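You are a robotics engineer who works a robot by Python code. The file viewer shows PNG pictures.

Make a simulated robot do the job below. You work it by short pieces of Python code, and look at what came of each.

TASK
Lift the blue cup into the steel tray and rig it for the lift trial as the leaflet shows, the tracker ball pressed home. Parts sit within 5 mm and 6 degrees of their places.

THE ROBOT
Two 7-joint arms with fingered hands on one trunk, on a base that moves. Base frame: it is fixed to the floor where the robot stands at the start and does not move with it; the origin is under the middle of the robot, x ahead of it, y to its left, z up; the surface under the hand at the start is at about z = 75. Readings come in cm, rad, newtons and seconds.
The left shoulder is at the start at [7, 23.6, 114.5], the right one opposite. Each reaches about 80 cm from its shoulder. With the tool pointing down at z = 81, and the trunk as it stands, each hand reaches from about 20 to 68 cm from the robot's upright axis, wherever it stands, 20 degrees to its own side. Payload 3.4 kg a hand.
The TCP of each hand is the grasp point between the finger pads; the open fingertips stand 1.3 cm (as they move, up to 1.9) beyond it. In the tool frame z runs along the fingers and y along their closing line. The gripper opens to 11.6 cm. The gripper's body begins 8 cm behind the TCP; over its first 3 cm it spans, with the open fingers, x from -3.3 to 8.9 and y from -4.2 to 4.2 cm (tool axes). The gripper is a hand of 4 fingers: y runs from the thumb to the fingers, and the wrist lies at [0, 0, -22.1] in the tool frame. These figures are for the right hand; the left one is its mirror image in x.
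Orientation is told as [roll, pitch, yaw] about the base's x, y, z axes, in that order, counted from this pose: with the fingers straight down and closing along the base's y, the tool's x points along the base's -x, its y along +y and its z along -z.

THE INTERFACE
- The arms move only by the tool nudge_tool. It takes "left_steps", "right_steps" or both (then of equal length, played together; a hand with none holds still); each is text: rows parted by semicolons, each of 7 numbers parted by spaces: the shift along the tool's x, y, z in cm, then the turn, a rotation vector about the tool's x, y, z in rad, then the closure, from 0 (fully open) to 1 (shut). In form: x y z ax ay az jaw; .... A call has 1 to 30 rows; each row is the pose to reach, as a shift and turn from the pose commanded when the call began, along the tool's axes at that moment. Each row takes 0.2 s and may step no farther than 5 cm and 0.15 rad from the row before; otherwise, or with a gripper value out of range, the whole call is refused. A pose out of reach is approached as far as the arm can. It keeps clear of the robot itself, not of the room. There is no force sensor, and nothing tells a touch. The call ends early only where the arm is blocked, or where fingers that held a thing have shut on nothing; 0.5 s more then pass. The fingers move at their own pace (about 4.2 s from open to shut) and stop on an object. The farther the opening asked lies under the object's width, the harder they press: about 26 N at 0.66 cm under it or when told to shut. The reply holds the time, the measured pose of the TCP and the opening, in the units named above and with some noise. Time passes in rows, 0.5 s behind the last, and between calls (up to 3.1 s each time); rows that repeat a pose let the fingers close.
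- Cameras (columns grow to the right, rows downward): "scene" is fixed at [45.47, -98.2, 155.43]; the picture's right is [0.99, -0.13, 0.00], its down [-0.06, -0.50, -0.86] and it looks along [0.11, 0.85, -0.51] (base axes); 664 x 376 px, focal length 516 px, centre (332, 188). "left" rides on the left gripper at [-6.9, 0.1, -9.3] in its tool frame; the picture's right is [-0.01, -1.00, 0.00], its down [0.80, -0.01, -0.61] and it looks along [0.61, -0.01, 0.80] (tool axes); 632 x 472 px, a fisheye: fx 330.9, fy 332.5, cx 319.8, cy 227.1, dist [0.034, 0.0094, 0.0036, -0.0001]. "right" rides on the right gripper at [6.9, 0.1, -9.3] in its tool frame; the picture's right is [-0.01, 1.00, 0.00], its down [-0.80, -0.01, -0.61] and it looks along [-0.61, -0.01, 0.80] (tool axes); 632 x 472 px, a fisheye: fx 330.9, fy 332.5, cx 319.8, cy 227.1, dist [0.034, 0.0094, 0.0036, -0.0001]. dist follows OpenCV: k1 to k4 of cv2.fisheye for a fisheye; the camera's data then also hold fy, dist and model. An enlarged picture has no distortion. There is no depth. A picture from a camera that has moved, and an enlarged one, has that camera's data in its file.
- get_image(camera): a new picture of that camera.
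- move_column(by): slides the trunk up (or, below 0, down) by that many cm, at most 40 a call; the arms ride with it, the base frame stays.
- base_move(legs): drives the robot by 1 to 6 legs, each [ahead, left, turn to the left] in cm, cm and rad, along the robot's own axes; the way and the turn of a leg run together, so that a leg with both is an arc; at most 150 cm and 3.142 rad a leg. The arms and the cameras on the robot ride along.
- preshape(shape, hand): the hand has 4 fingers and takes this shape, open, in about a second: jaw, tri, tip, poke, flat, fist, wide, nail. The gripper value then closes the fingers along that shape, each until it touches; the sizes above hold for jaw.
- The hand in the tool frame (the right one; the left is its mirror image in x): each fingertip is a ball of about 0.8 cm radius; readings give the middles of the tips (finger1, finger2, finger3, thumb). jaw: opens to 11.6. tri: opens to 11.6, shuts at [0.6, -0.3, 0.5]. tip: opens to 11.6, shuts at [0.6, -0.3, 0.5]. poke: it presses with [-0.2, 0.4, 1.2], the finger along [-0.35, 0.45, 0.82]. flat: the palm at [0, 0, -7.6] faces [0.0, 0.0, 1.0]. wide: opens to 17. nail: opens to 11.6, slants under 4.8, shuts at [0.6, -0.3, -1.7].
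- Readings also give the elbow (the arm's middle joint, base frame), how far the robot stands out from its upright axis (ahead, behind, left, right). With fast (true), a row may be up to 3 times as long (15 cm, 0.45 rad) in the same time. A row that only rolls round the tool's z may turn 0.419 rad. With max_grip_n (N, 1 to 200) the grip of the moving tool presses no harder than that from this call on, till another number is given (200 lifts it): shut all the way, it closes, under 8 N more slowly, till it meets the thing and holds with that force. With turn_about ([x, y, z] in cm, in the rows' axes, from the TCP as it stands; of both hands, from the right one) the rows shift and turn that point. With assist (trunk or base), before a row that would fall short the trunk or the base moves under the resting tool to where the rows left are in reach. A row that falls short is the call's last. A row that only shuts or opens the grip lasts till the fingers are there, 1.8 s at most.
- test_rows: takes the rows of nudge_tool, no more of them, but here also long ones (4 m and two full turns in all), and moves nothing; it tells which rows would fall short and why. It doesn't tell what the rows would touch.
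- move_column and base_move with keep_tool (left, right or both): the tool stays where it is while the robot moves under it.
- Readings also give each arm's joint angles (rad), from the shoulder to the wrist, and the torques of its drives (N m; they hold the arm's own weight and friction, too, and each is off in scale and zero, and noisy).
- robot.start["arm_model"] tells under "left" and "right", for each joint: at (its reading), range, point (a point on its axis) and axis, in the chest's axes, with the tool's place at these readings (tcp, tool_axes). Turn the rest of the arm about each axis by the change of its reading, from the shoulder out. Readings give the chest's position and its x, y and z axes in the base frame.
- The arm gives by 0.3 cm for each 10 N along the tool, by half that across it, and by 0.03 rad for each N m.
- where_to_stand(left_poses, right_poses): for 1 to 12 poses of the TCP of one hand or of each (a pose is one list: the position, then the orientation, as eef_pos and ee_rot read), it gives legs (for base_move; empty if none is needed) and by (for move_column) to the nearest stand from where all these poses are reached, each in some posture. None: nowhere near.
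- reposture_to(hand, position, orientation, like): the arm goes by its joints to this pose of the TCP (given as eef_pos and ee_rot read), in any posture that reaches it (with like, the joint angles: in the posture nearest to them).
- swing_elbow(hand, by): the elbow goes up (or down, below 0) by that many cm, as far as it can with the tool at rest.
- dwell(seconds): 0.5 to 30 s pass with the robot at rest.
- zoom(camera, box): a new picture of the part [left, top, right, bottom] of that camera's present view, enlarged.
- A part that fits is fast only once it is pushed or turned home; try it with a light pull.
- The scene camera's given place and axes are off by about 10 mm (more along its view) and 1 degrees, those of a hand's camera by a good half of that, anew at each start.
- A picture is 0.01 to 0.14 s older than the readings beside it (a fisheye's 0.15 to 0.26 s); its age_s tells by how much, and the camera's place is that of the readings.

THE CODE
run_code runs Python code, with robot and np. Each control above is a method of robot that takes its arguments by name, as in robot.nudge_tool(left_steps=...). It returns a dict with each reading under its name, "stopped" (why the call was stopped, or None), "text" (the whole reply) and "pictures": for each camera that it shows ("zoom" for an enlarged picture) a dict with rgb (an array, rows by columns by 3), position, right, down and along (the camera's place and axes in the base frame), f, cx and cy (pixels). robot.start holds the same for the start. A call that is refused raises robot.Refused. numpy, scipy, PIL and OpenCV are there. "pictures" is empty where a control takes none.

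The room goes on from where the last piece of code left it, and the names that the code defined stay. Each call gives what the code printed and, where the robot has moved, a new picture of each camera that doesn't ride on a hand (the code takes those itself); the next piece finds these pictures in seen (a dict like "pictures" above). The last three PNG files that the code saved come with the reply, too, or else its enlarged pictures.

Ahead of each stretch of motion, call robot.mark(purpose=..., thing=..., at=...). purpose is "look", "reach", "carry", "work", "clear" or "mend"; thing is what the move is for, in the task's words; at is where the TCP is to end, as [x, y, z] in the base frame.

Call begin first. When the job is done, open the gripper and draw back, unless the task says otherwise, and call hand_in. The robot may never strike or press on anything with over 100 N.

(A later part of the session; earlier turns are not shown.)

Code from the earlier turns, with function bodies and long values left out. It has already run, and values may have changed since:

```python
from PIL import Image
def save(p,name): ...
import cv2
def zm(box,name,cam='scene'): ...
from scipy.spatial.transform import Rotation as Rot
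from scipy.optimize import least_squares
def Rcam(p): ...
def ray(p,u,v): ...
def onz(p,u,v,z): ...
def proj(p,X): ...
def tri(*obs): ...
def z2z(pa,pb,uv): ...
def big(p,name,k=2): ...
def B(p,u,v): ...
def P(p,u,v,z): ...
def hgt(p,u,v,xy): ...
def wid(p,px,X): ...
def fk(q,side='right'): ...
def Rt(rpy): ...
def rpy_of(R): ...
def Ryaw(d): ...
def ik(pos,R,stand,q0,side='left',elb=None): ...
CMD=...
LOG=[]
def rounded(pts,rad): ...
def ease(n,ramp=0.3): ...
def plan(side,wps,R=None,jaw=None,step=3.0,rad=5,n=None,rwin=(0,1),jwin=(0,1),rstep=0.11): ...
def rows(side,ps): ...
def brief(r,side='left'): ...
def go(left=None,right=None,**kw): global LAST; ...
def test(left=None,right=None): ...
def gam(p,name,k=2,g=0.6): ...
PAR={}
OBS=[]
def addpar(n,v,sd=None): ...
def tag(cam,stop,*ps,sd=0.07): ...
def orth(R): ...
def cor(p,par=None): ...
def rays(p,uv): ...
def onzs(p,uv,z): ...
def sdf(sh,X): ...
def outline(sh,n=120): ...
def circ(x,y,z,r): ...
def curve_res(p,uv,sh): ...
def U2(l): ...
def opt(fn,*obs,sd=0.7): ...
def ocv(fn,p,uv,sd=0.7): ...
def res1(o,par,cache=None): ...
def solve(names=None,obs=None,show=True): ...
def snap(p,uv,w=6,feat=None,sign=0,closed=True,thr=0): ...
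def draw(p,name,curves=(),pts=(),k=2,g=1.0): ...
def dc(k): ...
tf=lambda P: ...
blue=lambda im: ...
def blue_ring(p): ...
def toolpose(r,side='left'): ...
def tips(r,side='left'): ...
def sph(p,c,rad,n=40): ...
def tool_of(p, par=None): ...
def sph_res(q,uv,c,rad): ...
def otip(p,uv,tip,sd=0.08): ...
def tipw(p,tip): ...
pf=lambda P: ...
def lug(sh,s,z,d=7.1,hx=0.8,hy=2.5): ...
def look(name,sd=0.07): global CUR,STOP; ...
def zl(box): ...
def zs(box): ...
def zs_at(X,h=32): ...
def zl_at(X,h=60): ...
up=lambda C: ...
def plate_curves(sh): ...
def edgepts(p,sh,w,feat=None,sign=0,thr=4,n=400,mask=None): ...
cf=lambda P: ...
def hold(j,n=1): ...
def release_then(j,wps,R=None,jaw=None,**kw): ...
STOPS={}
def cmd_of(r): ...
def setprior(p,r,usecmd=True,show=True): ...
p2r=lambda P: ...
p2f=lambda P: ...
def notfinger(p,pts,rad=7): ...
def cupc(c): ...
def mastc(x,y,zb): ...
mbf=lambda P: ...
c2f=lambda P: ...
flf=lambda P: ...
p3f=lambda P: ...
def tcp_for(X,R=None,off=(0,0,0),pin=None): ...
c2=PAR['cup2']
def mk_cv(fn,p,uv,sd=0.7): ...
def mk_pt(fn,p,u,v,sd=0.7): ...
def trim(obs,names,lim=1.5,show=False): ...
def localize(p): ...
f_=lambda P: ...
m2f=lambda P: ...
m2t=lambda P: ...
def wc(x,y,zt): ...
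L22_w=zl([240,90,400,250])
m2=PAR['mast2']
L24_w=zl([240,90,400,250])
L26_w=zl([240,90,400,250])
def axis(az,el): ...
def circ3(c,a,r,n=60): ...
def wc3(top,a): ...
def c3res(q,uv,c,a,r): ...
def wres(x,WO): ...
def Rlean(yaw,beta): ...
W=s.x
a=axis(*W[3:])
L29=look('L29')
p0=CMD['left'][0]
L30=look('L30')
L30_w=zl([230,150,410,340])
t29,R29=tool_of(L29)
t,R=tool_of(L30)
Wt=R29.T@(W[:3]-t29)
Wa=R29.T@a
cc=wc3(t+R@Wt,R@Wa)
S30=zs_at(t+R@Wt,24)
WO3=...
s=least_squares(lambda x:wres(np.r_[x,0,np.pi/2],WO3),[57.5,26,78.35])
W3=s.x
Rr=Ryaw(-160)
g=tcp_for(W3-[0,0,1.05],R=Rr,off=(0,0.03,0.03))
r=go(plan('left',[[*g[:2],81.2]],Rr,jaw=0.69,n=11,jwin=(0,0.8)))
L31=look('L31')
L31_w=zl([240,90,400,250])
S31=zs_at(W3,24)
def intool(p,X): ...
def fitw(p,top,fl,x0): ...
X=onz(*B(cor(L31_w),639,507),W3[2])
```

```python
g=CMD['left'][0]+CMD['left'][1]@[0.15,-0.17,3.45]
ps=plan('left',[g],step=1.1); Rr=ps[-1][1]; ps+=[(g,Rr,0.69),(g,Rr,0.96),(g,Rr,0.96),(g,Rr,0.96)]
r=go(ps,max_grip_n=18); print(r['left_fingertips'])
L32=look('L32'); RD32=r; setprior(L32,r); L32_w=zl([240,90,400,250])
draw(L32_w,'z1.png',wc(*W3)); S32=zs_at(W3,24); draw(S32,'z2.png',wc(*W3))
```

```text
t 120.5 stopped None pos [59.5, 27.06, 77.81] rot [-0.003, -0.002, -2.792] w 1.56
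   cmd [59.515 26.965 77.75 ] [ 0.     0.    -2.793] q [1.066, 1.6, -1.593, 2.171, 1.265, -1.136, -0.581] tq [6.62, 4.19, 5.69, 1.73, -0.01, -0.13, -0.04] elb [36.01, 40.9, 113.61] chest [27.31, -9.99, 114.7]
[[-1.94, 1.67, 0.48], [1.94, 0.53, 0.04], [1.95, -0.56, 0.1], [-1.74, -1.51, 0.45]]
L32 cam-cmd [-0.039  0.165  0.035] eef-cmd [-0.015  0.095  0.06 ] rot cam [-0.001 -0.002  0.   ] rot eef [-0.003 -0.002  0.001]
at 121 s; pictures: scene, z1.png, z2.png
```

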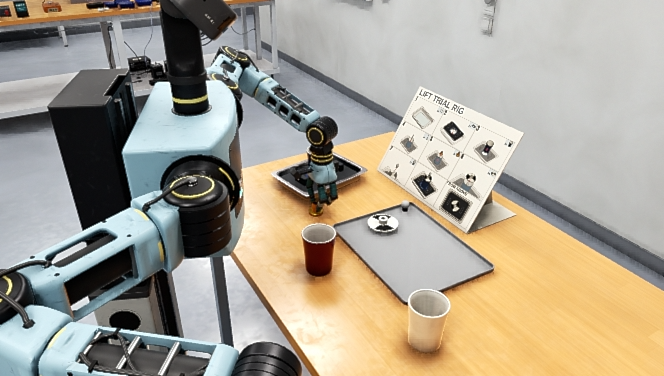

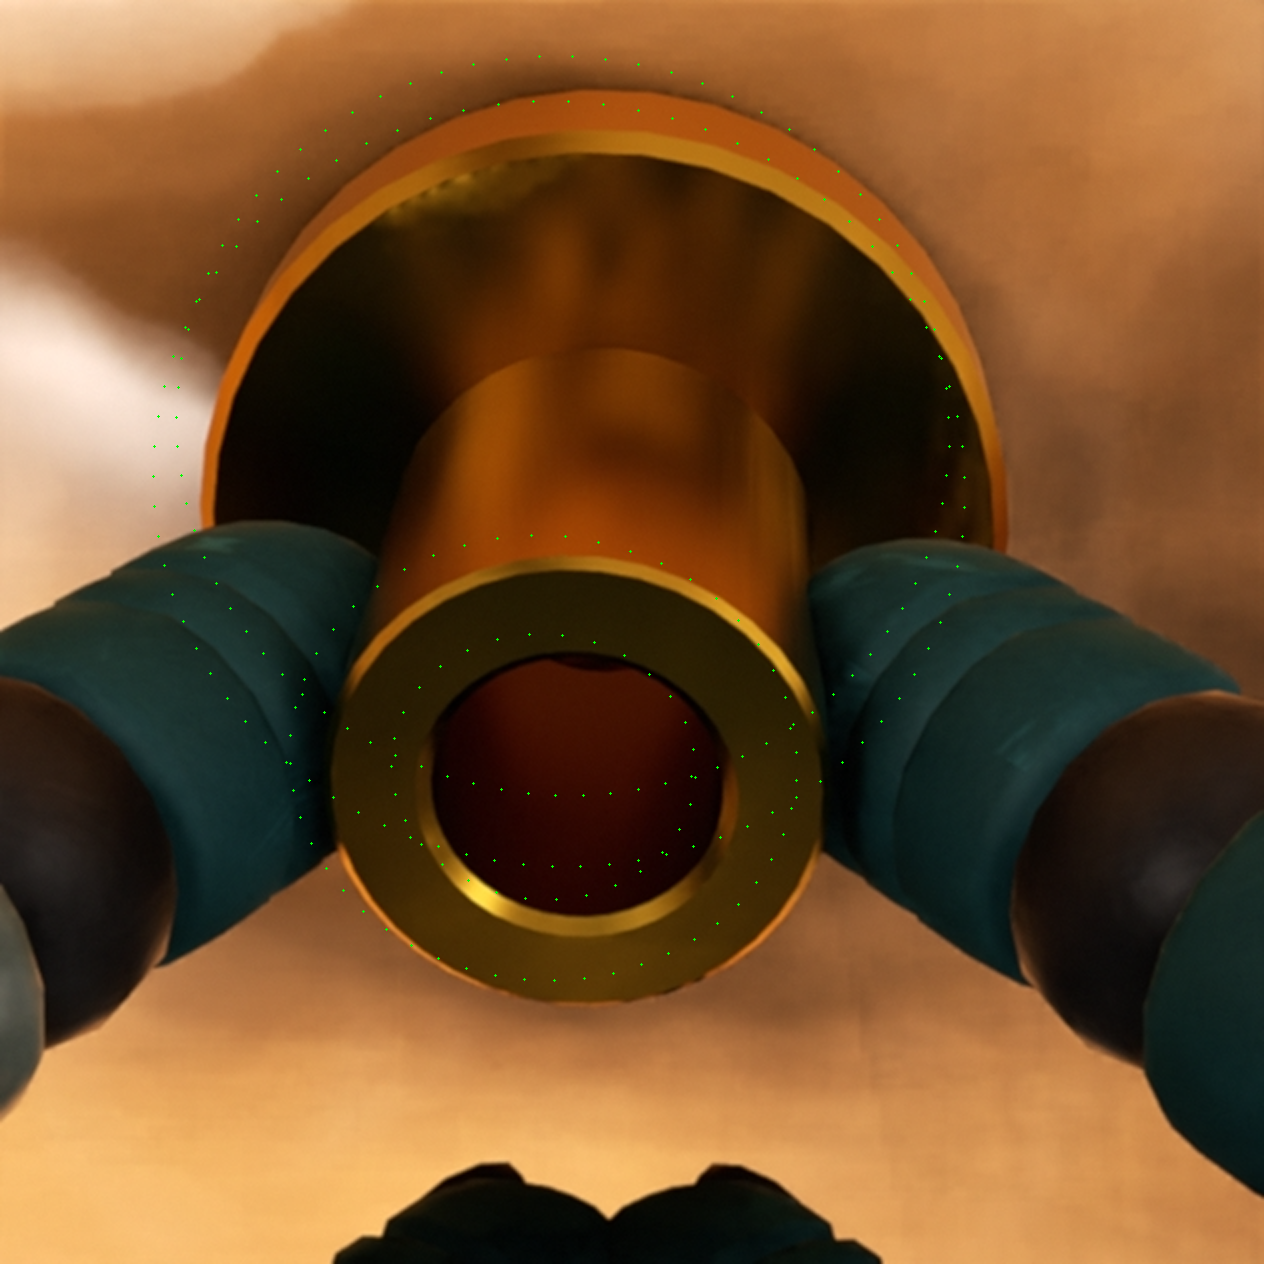

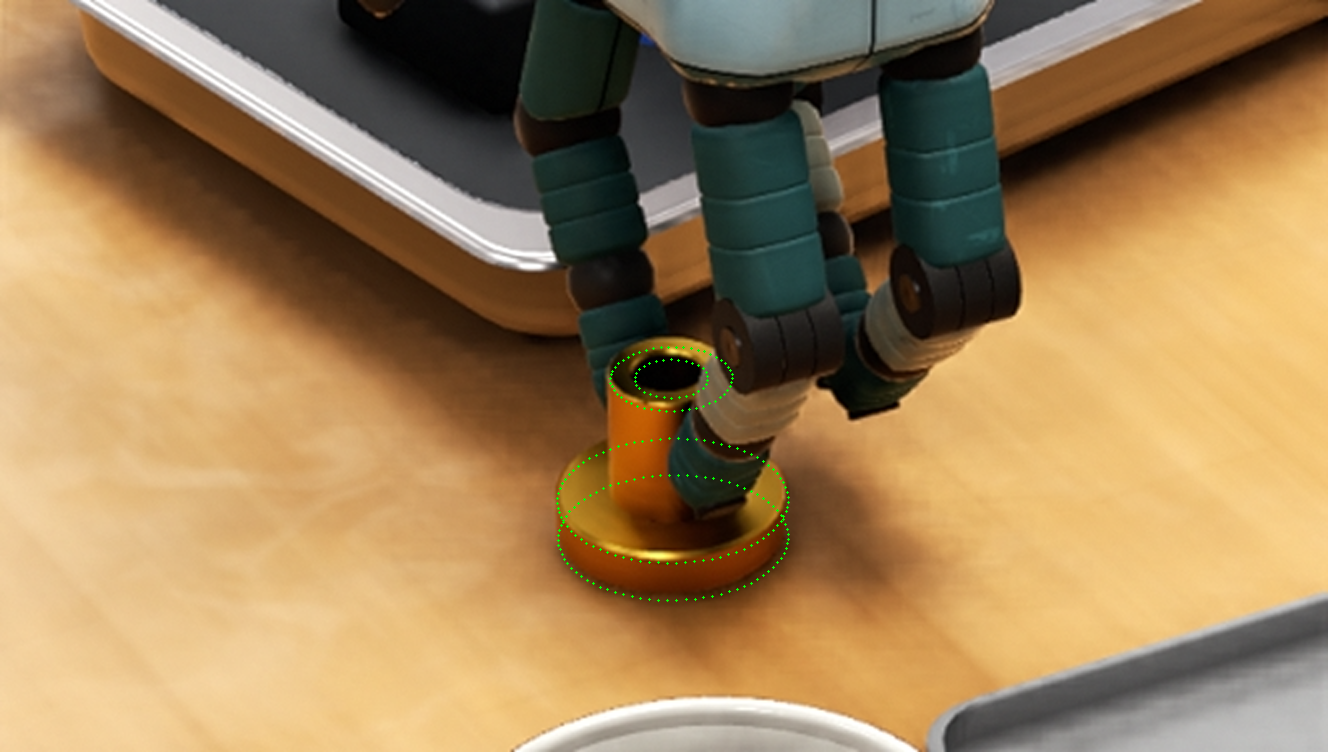

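```python
p0=CMD['left'][0]
r=go(plan('left',[p0+[0,0,2.0]],n=7)); print(r['left_fingertips'])
L33=look('L33'); RD33=r; setprior(L33,r); L33_w=zl([240,90,400,250])
def shift(pa,pb,box):
    x0,y0,x1,y1=[v//2 for v in box]; f=lambda p: cv2.GaussianBlur(cv2.cvtColor(np.asarray(p['rgb']),cv2.COLOR_RGB2GRAY).astype(np.float32),(0,0),1.0)
    A,Bq=[np.hypot(cv2.Sobel(np.sqrt(x),cv2.CV_32F,1,0),cv2.Sobel(np.sqrt(x),cv2.CV_32F,0,1)) for x in (f(pa),f(pb))]
    m=cv2.matchTemplate(Bq,A[y0:y1,x0:x1],cv2.TM_CCOEFF_NORMED); _,v,_,l=cv2.minMaxLoc(m); return (2*(l[0]-x0),2*(l[1]-y0),round(v,2))
for nm,bx in dict(top=(330,550,830,1000),thumb=(900,530,1260,1000),f1=(4,510,300,980)).items(): print(nm,shift(L32_w,L33_w,bx))
big(L33_w,'z1.png')
```

```text
t 122.3 stopped None pos [59.4, 27.03, 80.01] rot [-0.003, -0.002, -2.792] w 1.56
   cmd [59.515 26.965 79.75 ] [ 0.     0.    -2.793] q [1.091, 1.637, -1.553, 2.211, 1.307, -1.189, -0.593] tq [6.98, 4.21, 5.79, 1.62, 0.04, -0.18, -0.04] elb [35.4, 41.04, 114.03] chest [27.3, -10.0, 114.7]
[[-1.94, 1.67, 0.48], [1.94, 0.53, 0.04], [1.95, -0.56, 0.1], [-1.74, -1.51, 0.45]]
L33 cam-cmd [-0.122  0.18   0.247] eef-cmd [-0.115  0.065  0.26 ] rot cam [-0.003 -0.002 -0.   ] rot eef [-0.003 -0.002  0.001]
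top (0, 0, 0.9)
thumb (0, 0, 0.95)
f1 (0, 0, 0.96)
at 122 s; pictures: scene, z1.png
```

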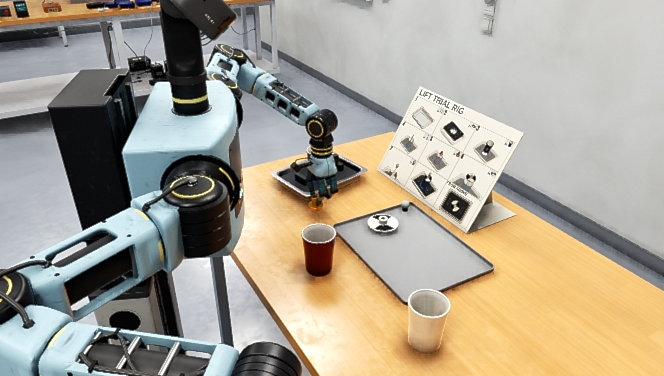

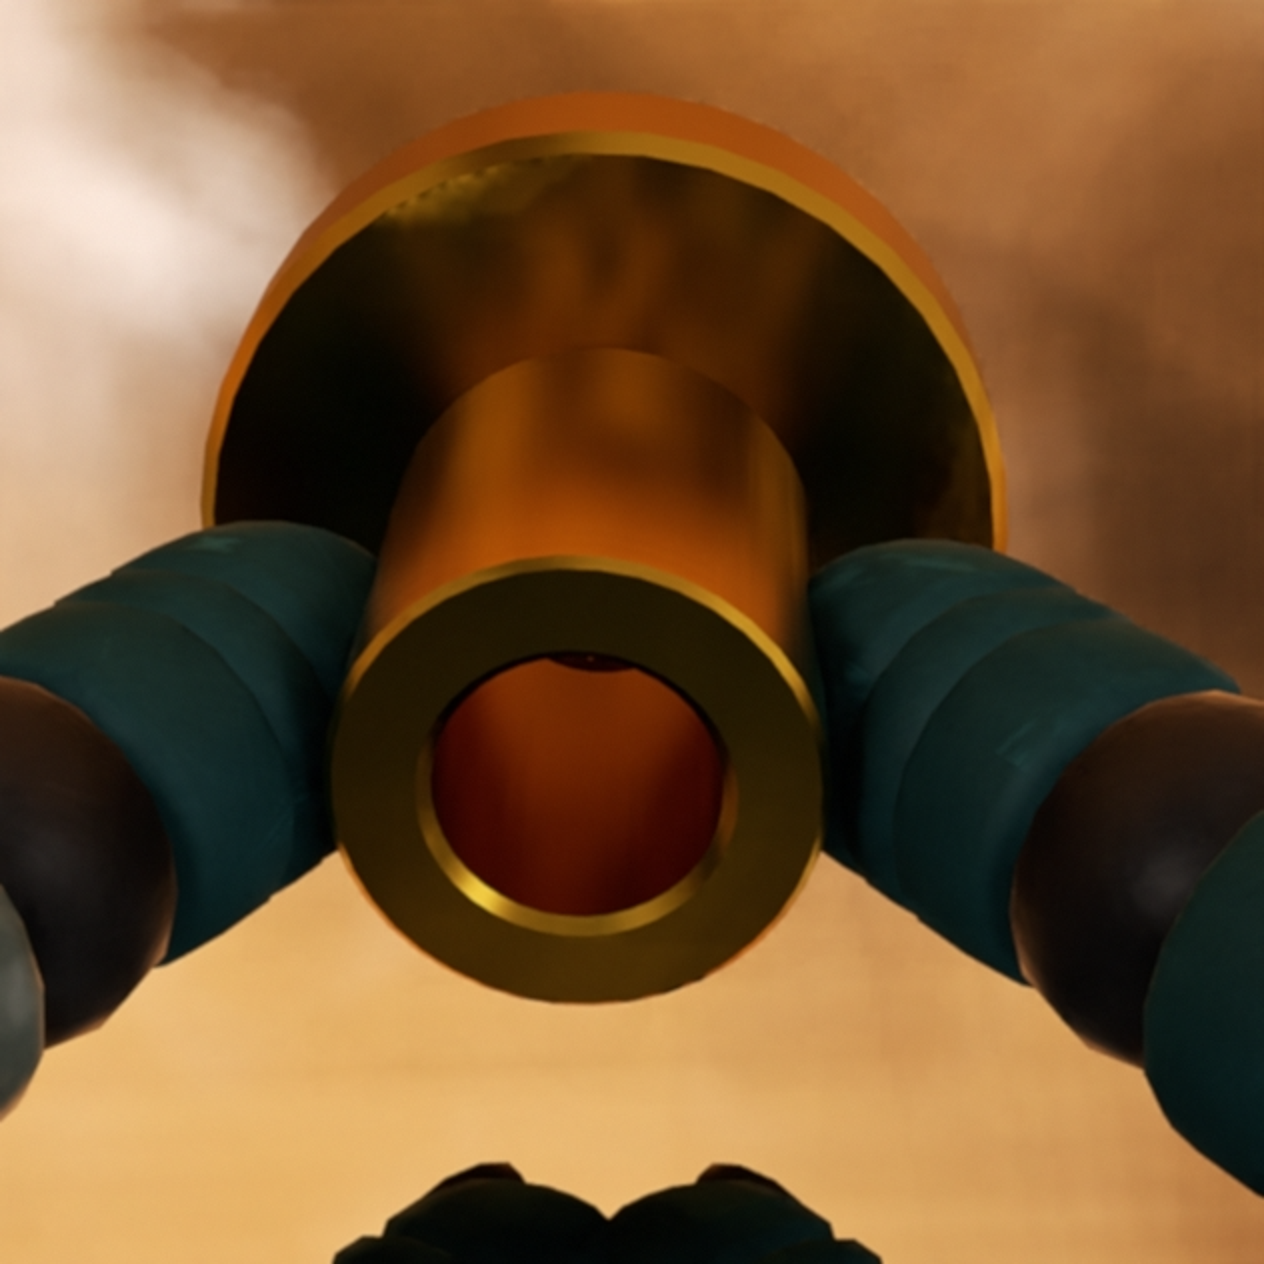

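```python
def fitw5(p,top,fl,bot,x0):
    WOx=[(p,U2(top),0.04,1.09),(p,U2(fl),2.63,2.09),(p,U2(bot),3.36,2.09)]
    def f(x):
        a=np.array([x[3],x[4],1]);a/=np.linalg.norm(a); return np.concatenate([c3res(cor(p),uv,x[:3]-d*a,a,r) for p,uv,d,r in WOx])
    s=least_squares(f,np.r_[x0,0,0]); t,R=tool_of(STOPS[p['stop']][0]); a=np.r_[s.x[3:],1]; a/=np.linalg.norm(a)
    return R.T@(s.x[:3]-t),R.T@a,round(s.fun.std(),2)
print('ref standing L26',fitw5(L26_w,[369,750,855,750,612,529,612,961],[222,480,1010,480,616,109],[400,128,830,135],[67.2,7.7,78.7]))
print('threaded L24',fitw5(L24_w,[351,770,833,770,594,541,420,911,770,911],[206,480,1001,480,602,114],[602,71],[60.95,45,88]))
Wt,Wa,e=fitw5(L33_w,[331,790,824,790,580,556,580,1004],[201,505,1008,520,606,131],[604,90],W3+[0,0,2.2]); print(Wt,Wa,e)
```

```text
ref standing L26 (array([-1.93 , -0.05 , -0.324]), array([-0.002, -0.005, -1.   ]), np.float64(0.76))
threaded L24 (array([-1.921,  0.039, -0.424]), array([ 0.003,  0.006, -1.   ]), np.float64(1.14))
[-1.967  0.102 -0.694] [-0.02   0.031 -0.999] 1.24
at 122 s; pictures: none, as the robot has not moved
```

```python
def level(R,a):
    v=R@a; ax=np.cross(v,[0,0,1]); return Rot.from_rotvec(ax/np.linalg.norm(ax)*np.arcsin(np.linalg.norm(ax))).as_matrix()@R
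Rn=level(Ryaw(-160),Wa); MX=np.array([60.935,44.84])
g=np.r_[MX,93.95]-Rn@Wt-[0.05,0.15,0.18]; p0=CMD['left'][0]; print(g)
robot.mark(purpose='carry',thing='second brass weight onto the mast',at=[float(g[0]),float(g[1]),87.5])
r=go(plan('left',[[60.5,28.5,94.8],[*g[:2],95.0],g],Rn,step=2.0,rad=7)); print(r['left_fingertips'])
L34=look('L34'); RD34=r; setprior(L34,r); L34_w=zl([240,90,400,250]); L34_wide=zl([130,0,510,220])
print(shift(L33_w,L34_w,(330,550,830,1000)))
t,R=localize(L34_wide); S34=zs_at([*c2[:2],90],30)
print('top',t+R@Wt,'bottom',t+R@(Wt-3.4*Wa))
cc=wc3(t+R@Wt,R@Wa)+mastc(*m2)+[outline(c2f(PAR))]
draw(L34_w,'z1.png',cc,k=1); im=draw(S34,None,cc,k=4); Image.fromarray(im[300:1200,800:1900]).save('z2.png')
```

```text
[62.693 45.433 93.033]
t 126.9 stopped None pos [62.83, 45.58, 93.02] rot [0.031, -0.025, -2.794] w 1.55
   cmd [62.693 45.433 93.033] [ 0.031 -0.02  -2.793] q [1.274, 1.733, -1.297, 1.646, 1.651, -1.56, -1.302] tq [5.94, 3.53, 6.8, -0.19, -0.03, -0.09, 0.02] elb [33.08, 40.88, 115.93] chest [27.26, -9.93, 114.64]
[[-1.95, 1.52, 0.52], [1.94, 0.53, 0.04], [1.95, -0.56, 0.1], [-1.74, -1.51, 0.45]]
L34 cam-cmd [ 0.031  0.239 -0.013] eef-cmd [ 0.137  0.147 -0.013] rot cam [-0.002 -0.002 -0.003] rot eef [ 0.    -0.005 -0.001]
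(8, 2, 0.72)
loc [145, 108] [0.25, 0.46] tool [62.765 45.575 93.254] -cmd [0.072 0.142 0.221] rpy [ 0.03  -0.022 -2.794]
top [60.958 44.835 93.993] bottom [60.952 44.835 90.593]
at 127 s; pictures: scene, z1.png, z2.png
```

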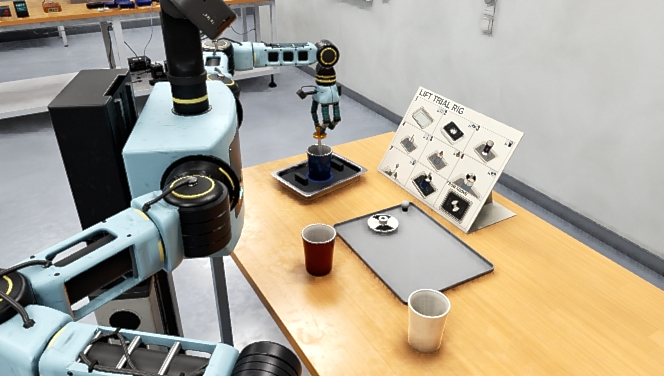

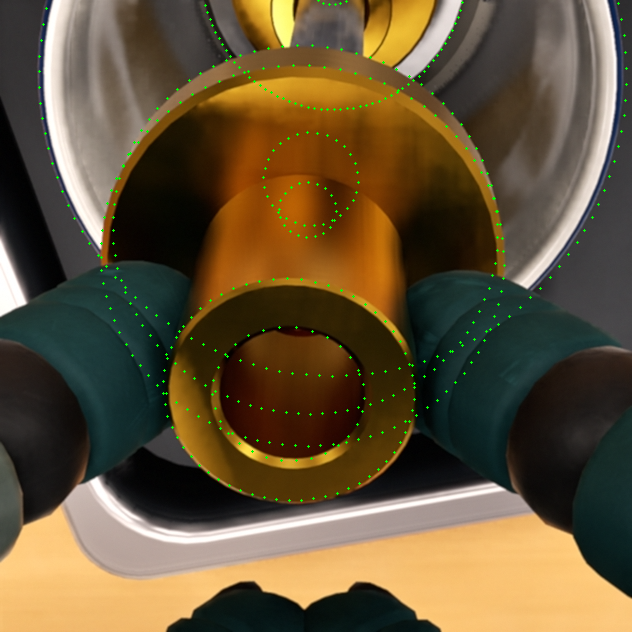

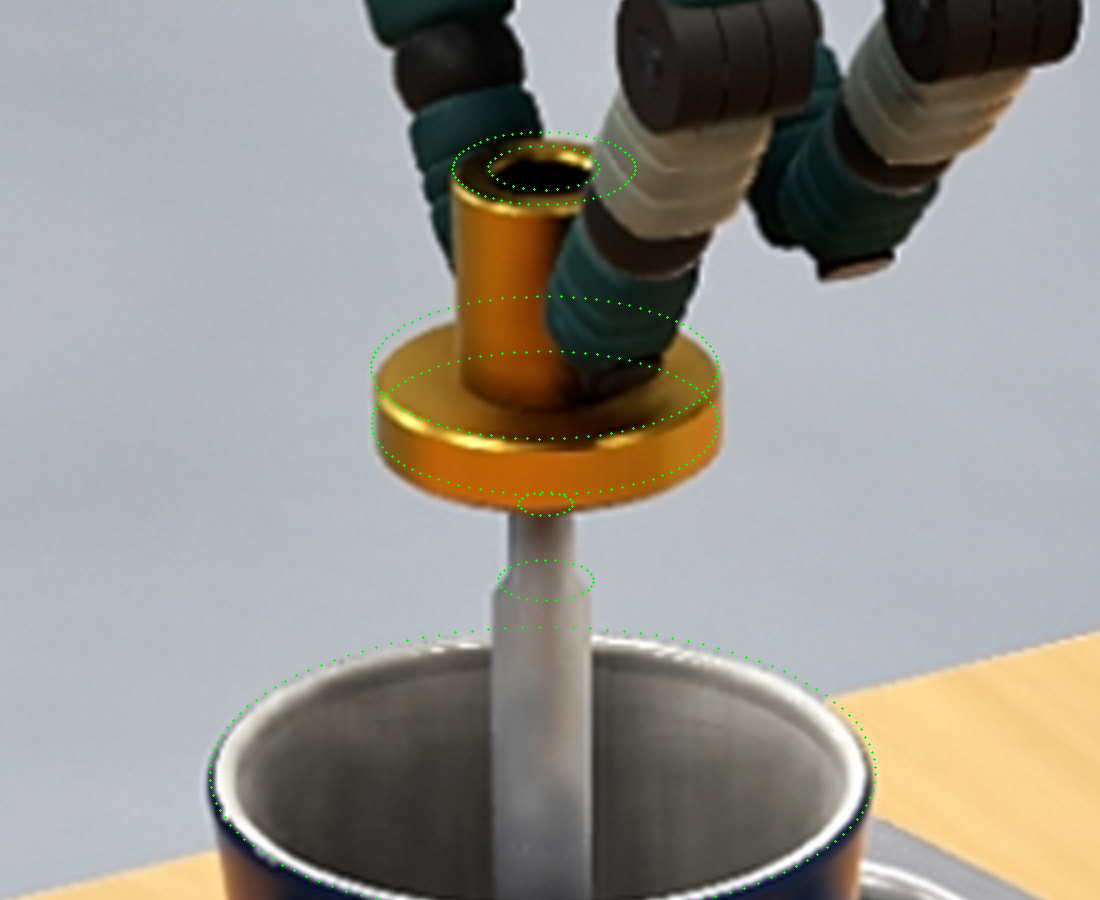

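```python
xy=CMD['left'][0][:2]+[-0.05,-0.02]
r=go(plan('left',[[*xy,92.5],[*xy,87.5]],step=0.6,rad=0.3)); print(r['left_fingertips'])
L35=look('L35'); RD35=r; setprior(L35,r); L35_w=zl([240,90,400,250]); L35_wide=zl([100,0,540,200])
t,R=localize(L35_wide); S35=zs_at([*c2[:2],88],30)
cc=wc3(t+R@Wt,R@Wa)+mastc(*m2)+[outline(c2f(PAR))]
draw(L35_w,'z1.png',cc,k=1); im=draw(S35,None,cc,k=4); Image.fromarray(im[300:1200,800:1900]).save('z2.png')
```

```text
t 129.6 stopped None pos [62.78, 45.49, 87.45] rot [0.031, -0.025, -2.794] w 1.54
   cmd [62.643 45.413 87.5  ] [ 0.031 -0.02  -2.793] q [1.192, 1.717, -1.391, 1.637, 1.648, -1.386, -1.307] tq [6.03, 4.43, 6.61, -0.15, -0.03, -0.09, 0.03] elb [33.31, 41.15, 115.26] chest [27.26, -9.93, 114.64]
[[-1.95, 1.52, 0.52], [1.94, 0.53, 0.04], [1.95, -0.56, 0.1], [-1.96, -1.55, 0.49]]
L35 cam-cmd [0.1   0.18  0.016] eef-cmd [ 0.137  0.077 -0.05 ] rot cam [-0.002 -0.003 -0.001] rot eef [ 0.    -0.005 -0.001]
loc [139, 91] [0.22, 0.5] tool [62.735 45.541 87.633] -cmd [0.092 0.128 0.133] rpy [ 0.029 -0.022 -2.793]
at 130 s; pictures: scene, z1.png, z2.png
```

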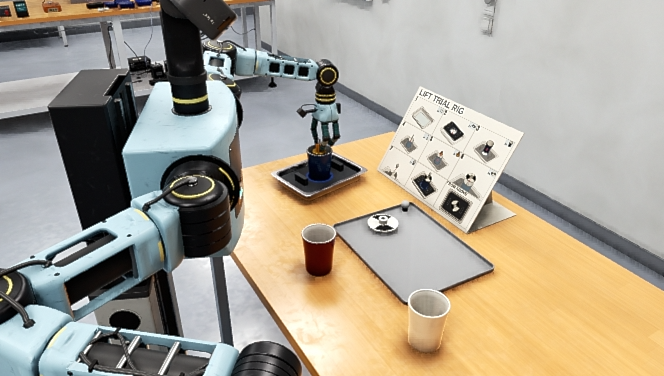

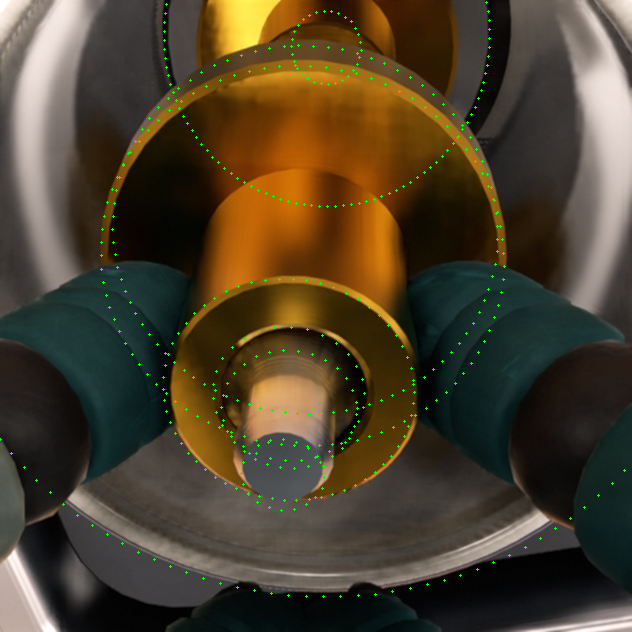

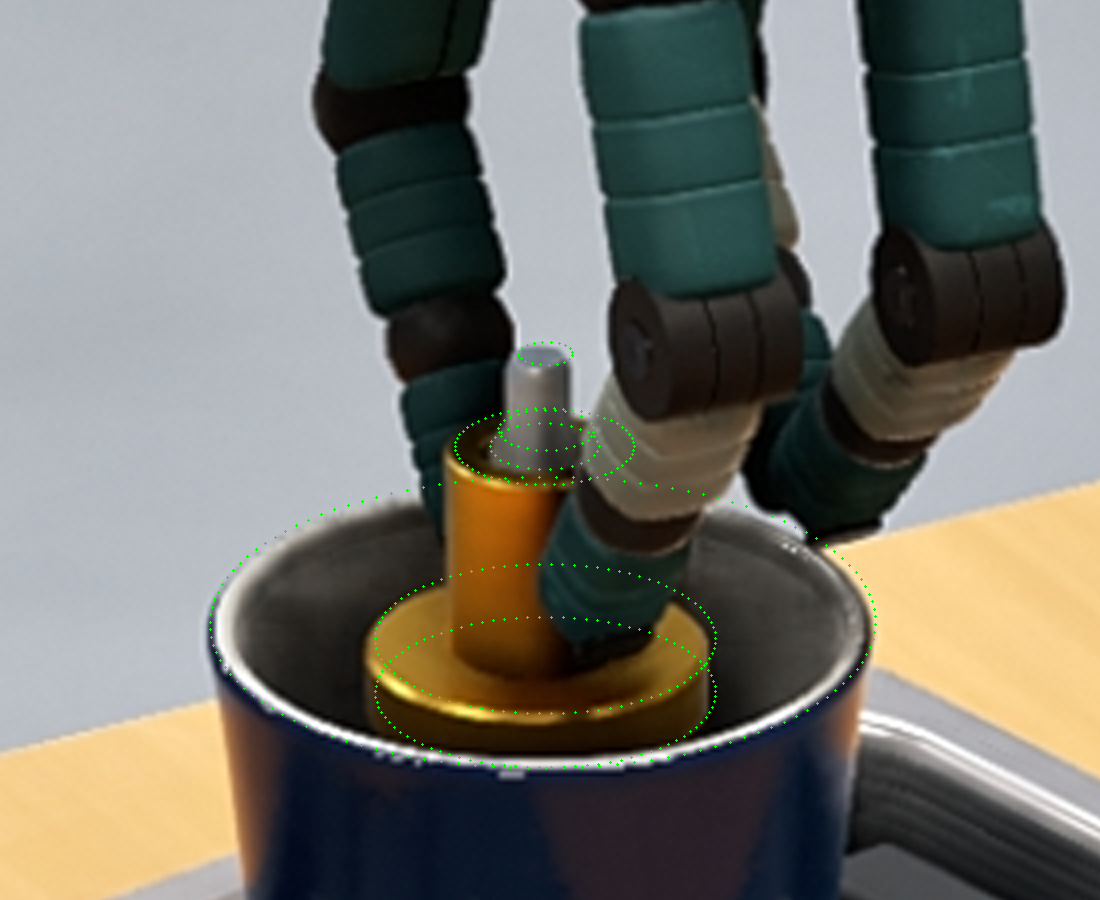

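```python
p=CMD['left'][0].copy(); Rr=CMD['left'][1]
robot.mark(purpose='clear',thing='second brass weight',at=[float(p[0]),float(p[1]),93.5])
r=go([(p,Rr,0.83),(p,Rr,0.795)]+release_then(0.72,[[*p[:2],93.5]],Ryaw(-160),step=1.6,jaw=0.66,rwin=(0.3,1)))
L36=look('L36'); RD36=r; setprior(L36,r); L36_m=zl([240,40,400,210]); L36_wide=zl([130,0,510,220])
t,R=localize(L36_wide); S36=zs_at([*c2[:2],86],32)
cc=mastc(*m2)+wc(m2[0],m2[1],m2[2]+6.8)+[outline(c2f(PAR))]
draw(L36_m,'z1.png',cc,g=0.8)
d_=PAR['disc']; Sd=zs_at(d_[:3],20); im=draw(Sd,None,[outline(circ(*d_[:3],4.19)),outline(circ(*d_[:2],d_[2]-0.4,4.19)),outline(circ(*d_[:2],75.35,3.6))],k=4,g=0.5); Image.fromarray(im[350:1200,700:2000]).save('z2.png')
Ld=zl_at(d_[:3],45); gam(Ld,'z3.png',1,0.5)
```

```text
t 132.8 stopped None pos [62.73, 45.5, 93.63] rot [-0.001, -0.001, -2.793] w 3.86
   cmd [62.643 45.413 93.5  ] [ 0.     0.    -2.793] q [1.244, 1.751, -1.26, 1.686, 1.627, -1.555, -1.276] tq [6.44, 2.84, 6.82, -0.76, -0.03, -0.17, 0.01] elb [32.4, 40.81, 116.13] chest [27.24, -9.96, 114.64]
L36 cam-cmd [0.032 0.16  0.18 ] eef-cmd [0.087 0.087 0.13 ] rot cam [-0.001 -0.002 -0.001] rot eef [-0.001 -0.001 -0.   ]
loc [169, 109] [0.31, 0.49] tool [62.7   45.502 93.419] -cmd [ 0.058  0.089 -0.081] rpy [-0.001 -0.003 -2.793]
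at 133 s; pictures: scene, z1.png, z2.png, z3.png
```

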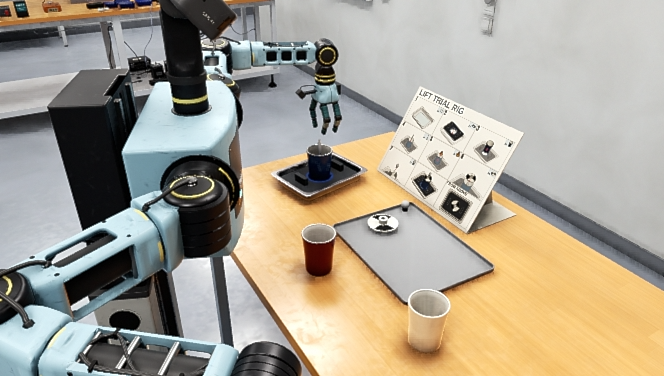

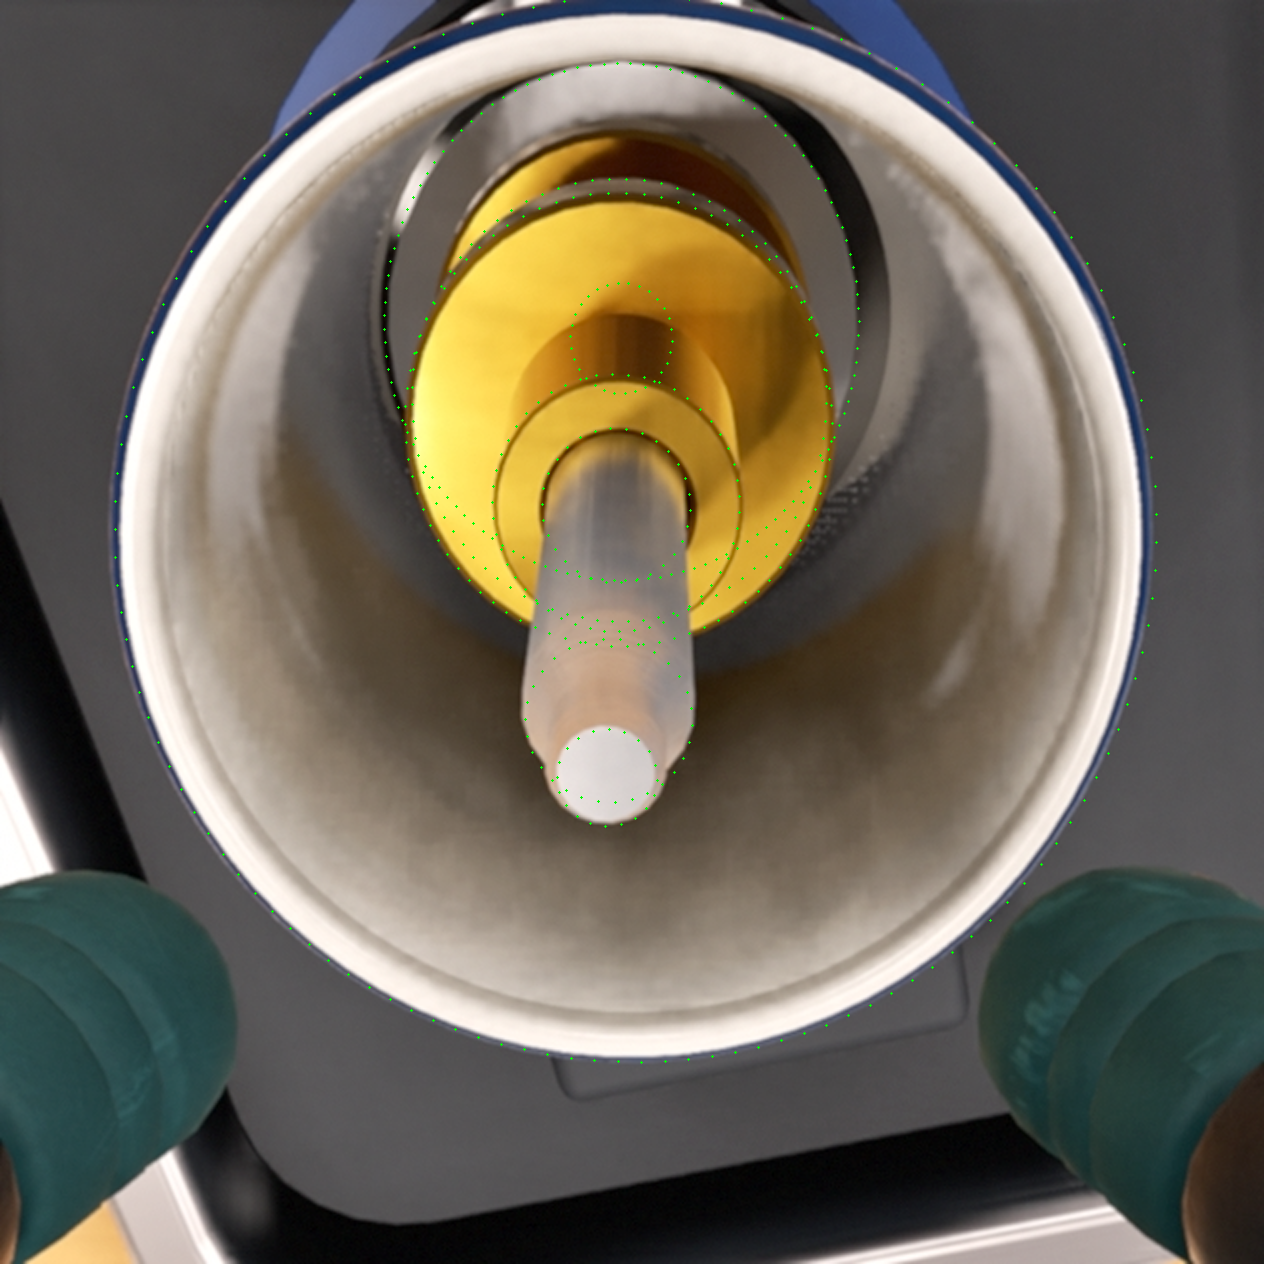

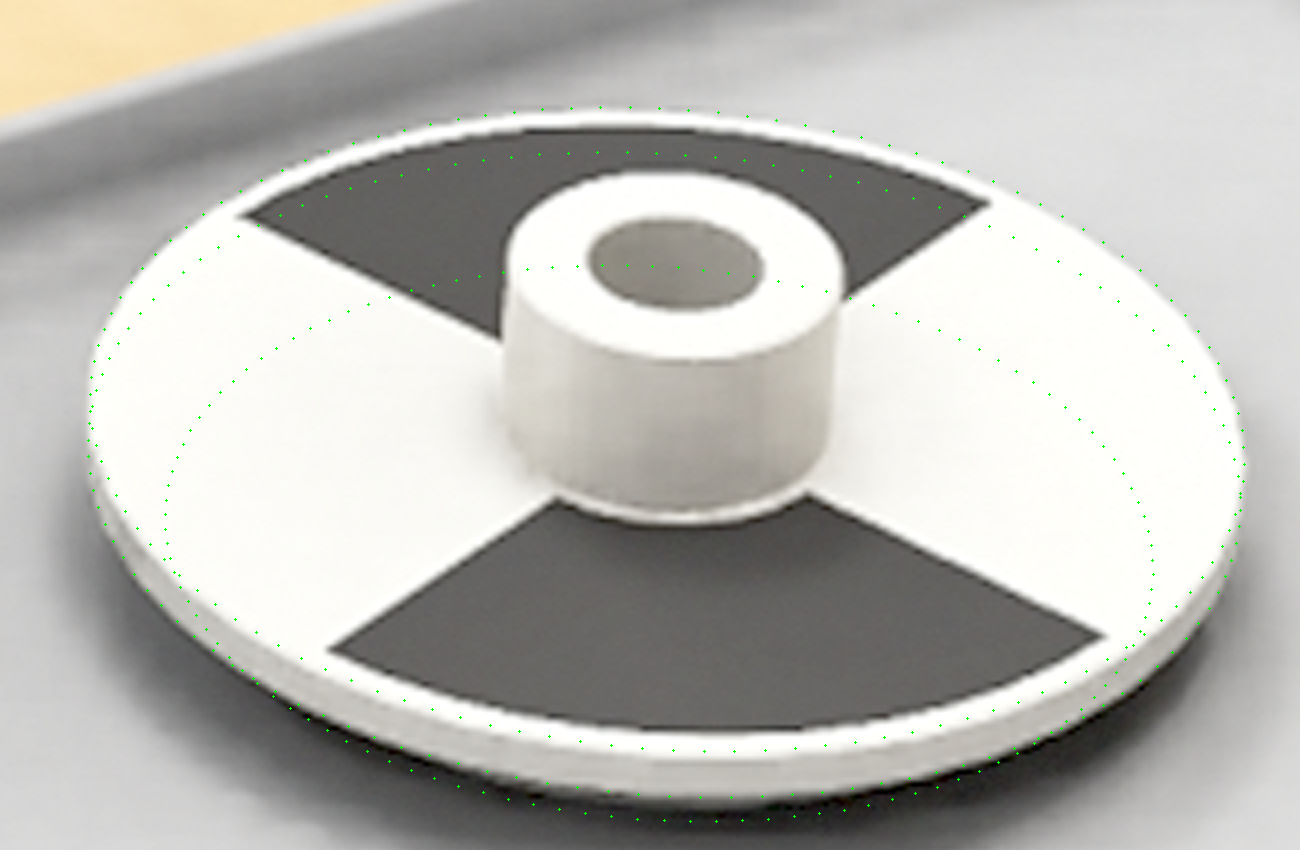

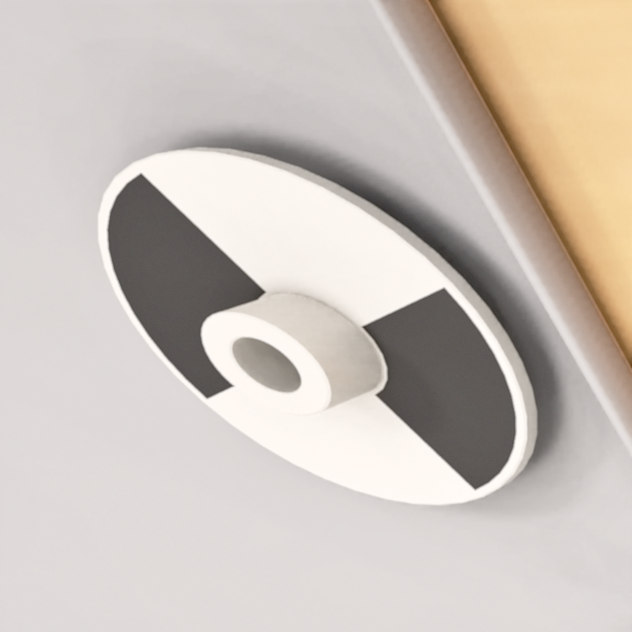

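```python
d_=PAR['disc']; print(d_)
Rr=Ryaw(-153.5); g=tcp_for([d_[0],d_[1],d_[2]+0.97],R=Rr,off=(0.04,0.1,0.05))
robot.mark(purpose='reach',thing='target disc',at=[float(v) for v in g])
r=go(plan('left',[[69,34,93],[*g[:2],86],[*g[:2],80.6]],Rr,jaw=0.68,step=2.9,rad=7))
L37=look('L37'); RD37=r; setprior(L37,r); L37_d=zl([215,45,425,250])
def discc(c,ang,up=(0,0,1)):
    up=np.array(up,float); up/=np.linalg.norm(up); e1=np.array([np.cos(ang),np.sin(ang),0]); e1-=up*(e1@up); e1/=np.linalg.norm(e1); e2=np.cross(up,e1); s=np.linspace(-3.97,3.97,40)[:,None]
    return [circ3(c,up,4.19,120),circ3(c+1.365*up,up,1.2,50),circ3(c+1.365*up,up,0.64,30),c+s*e1,c+s*e2]
draw(L37_d,'z1.png',discc(d_[:3],d_[3]))
L37_b=zl_at(PAR['ball'],40); gam(L37_b,'z2.png',1,0.5)
```

```text
[75.122 17.072 76.374  0.694  3.982 77.742]
t 136.6 stopped None pos [76.6, 17.88, 80.73] rot [-0.004, 0.003, -2.682] w 3.7
   cmd [76.764 17.811 80.6  ] [ 0.     0.    -2.679] q [1.192, 0.951, -1.426, 1.614, 1.34, -1.415, -0.443] tq [14.0, 2.29, 6.16, 1.16, -0.09, 0.0, -0.03] elb [51.48, 34.37, 108.26] chest [27.37, -10.08, 114.73]
L37 cam-cmd [0.023 0.028 0.198] eef-cmd [-0.164  0.069  0.13 ] rot cam [-0.004  0.001 -0.005] rot eef [-0.004  0.003 -0.003]
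at 137 s; pictures: scene, z1.png, z2.png
```

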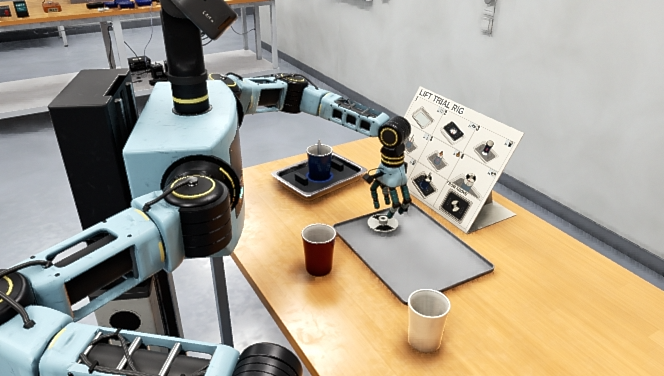

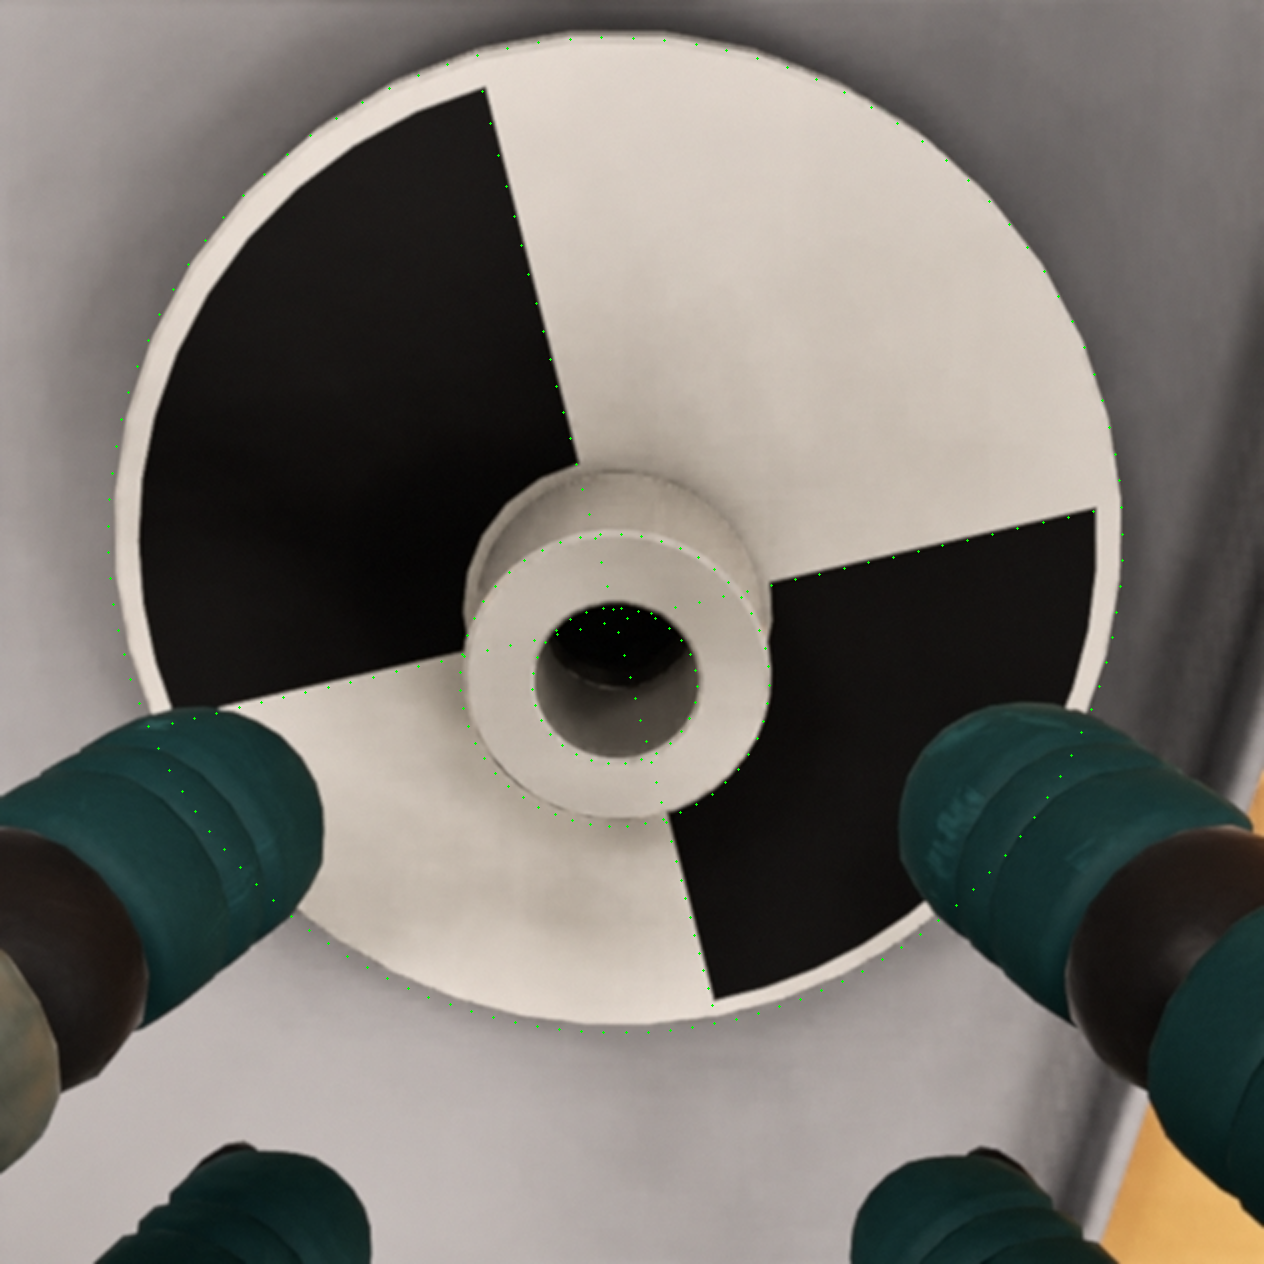

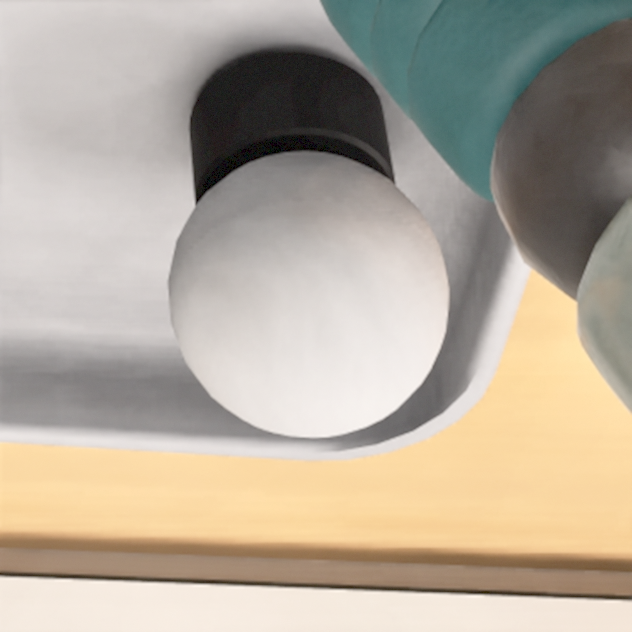

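```python
n0=len(OBS)
opt(dc(2),(L37_d,486,86));opt(dc(1),(L37_d,1096,507));opt(dc(0),(L37_d,715,1000));opt(lambda P:P['disc'][[0,1,5]],(L37_d,618,681)); opt(lambda P:P['ball'],(L37_b,619,589),sd=3)
solve(['s_L37'],OBS[n0:]); t,R=tool_of(L37); X=R.T@(d_[:3]-t); print('disc in tool',X,t-CMD['left'][0])
g=CMD['left'][0]+R@(X-[-1.89,0.0,1.45])
ps=plan('left',[g],step=1.0); Rr=ps[-1][1]; ps+=[(g,Rr,0.68),(g,Rr,0.96),(g,Rr,0.96),(g,Rr,0.96)]
r=go(ps,max_grip_n=14); print(r['left_fingertips'])
L38=look('L38'); RD38=r; setprior(L38,r); L38_d=zl([200,55,440,270])
draw(L38_d,'z1.png',discc(d_[:3],d_[3])); S38=zs_at(d_[:3]+[0,0,1],22); draw(S38,'z2.png',discc(d_[:3],d_[3]))
```

```text
cost 2.3 n 16
s_L37 [ 0.0222 -0.0482 -0.0472 -0.0009  0.0001 -0.0008] +- [0.026 0.027 0.021 0.002 0.002 0.001]
disc in tool [-1.783 -0.008  4.435] [-0.04   0.022  0.213]
t 138.9 stopped None pos [76.94, 17.86, 77.84] rot [-0.002, 0.003, -2.682] w 1.75
   cmd [76.857 17.879 77.615] [ 0.     0.    -2.679] q [1.141, 0.916, -1.44, 1.552, 1.312, -1.356, -0.464] tq [11.74, 2.56, 4.9, 1.19, -0.24, 0.07, -0.03] elb [51.7, 33.33, 107.33] chest [27.27, -10.12, 114.68]
[[-1.93, 1.67, 0.44], [1.94, 0.6, 0.01], [1.93, -0.61, -0.02], [-1.83, -1.67, 0.36]]
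L38 cam-cmd [-0.04  -0.045  0.141] eef-cmd [ 0.083 -0.019  0.225] rot cam [-0.002  0.001 -0.005] rot eef [-0.002  0.003 -0.003]
at 139 s; pictures: scene, z1.png, z2.png
```

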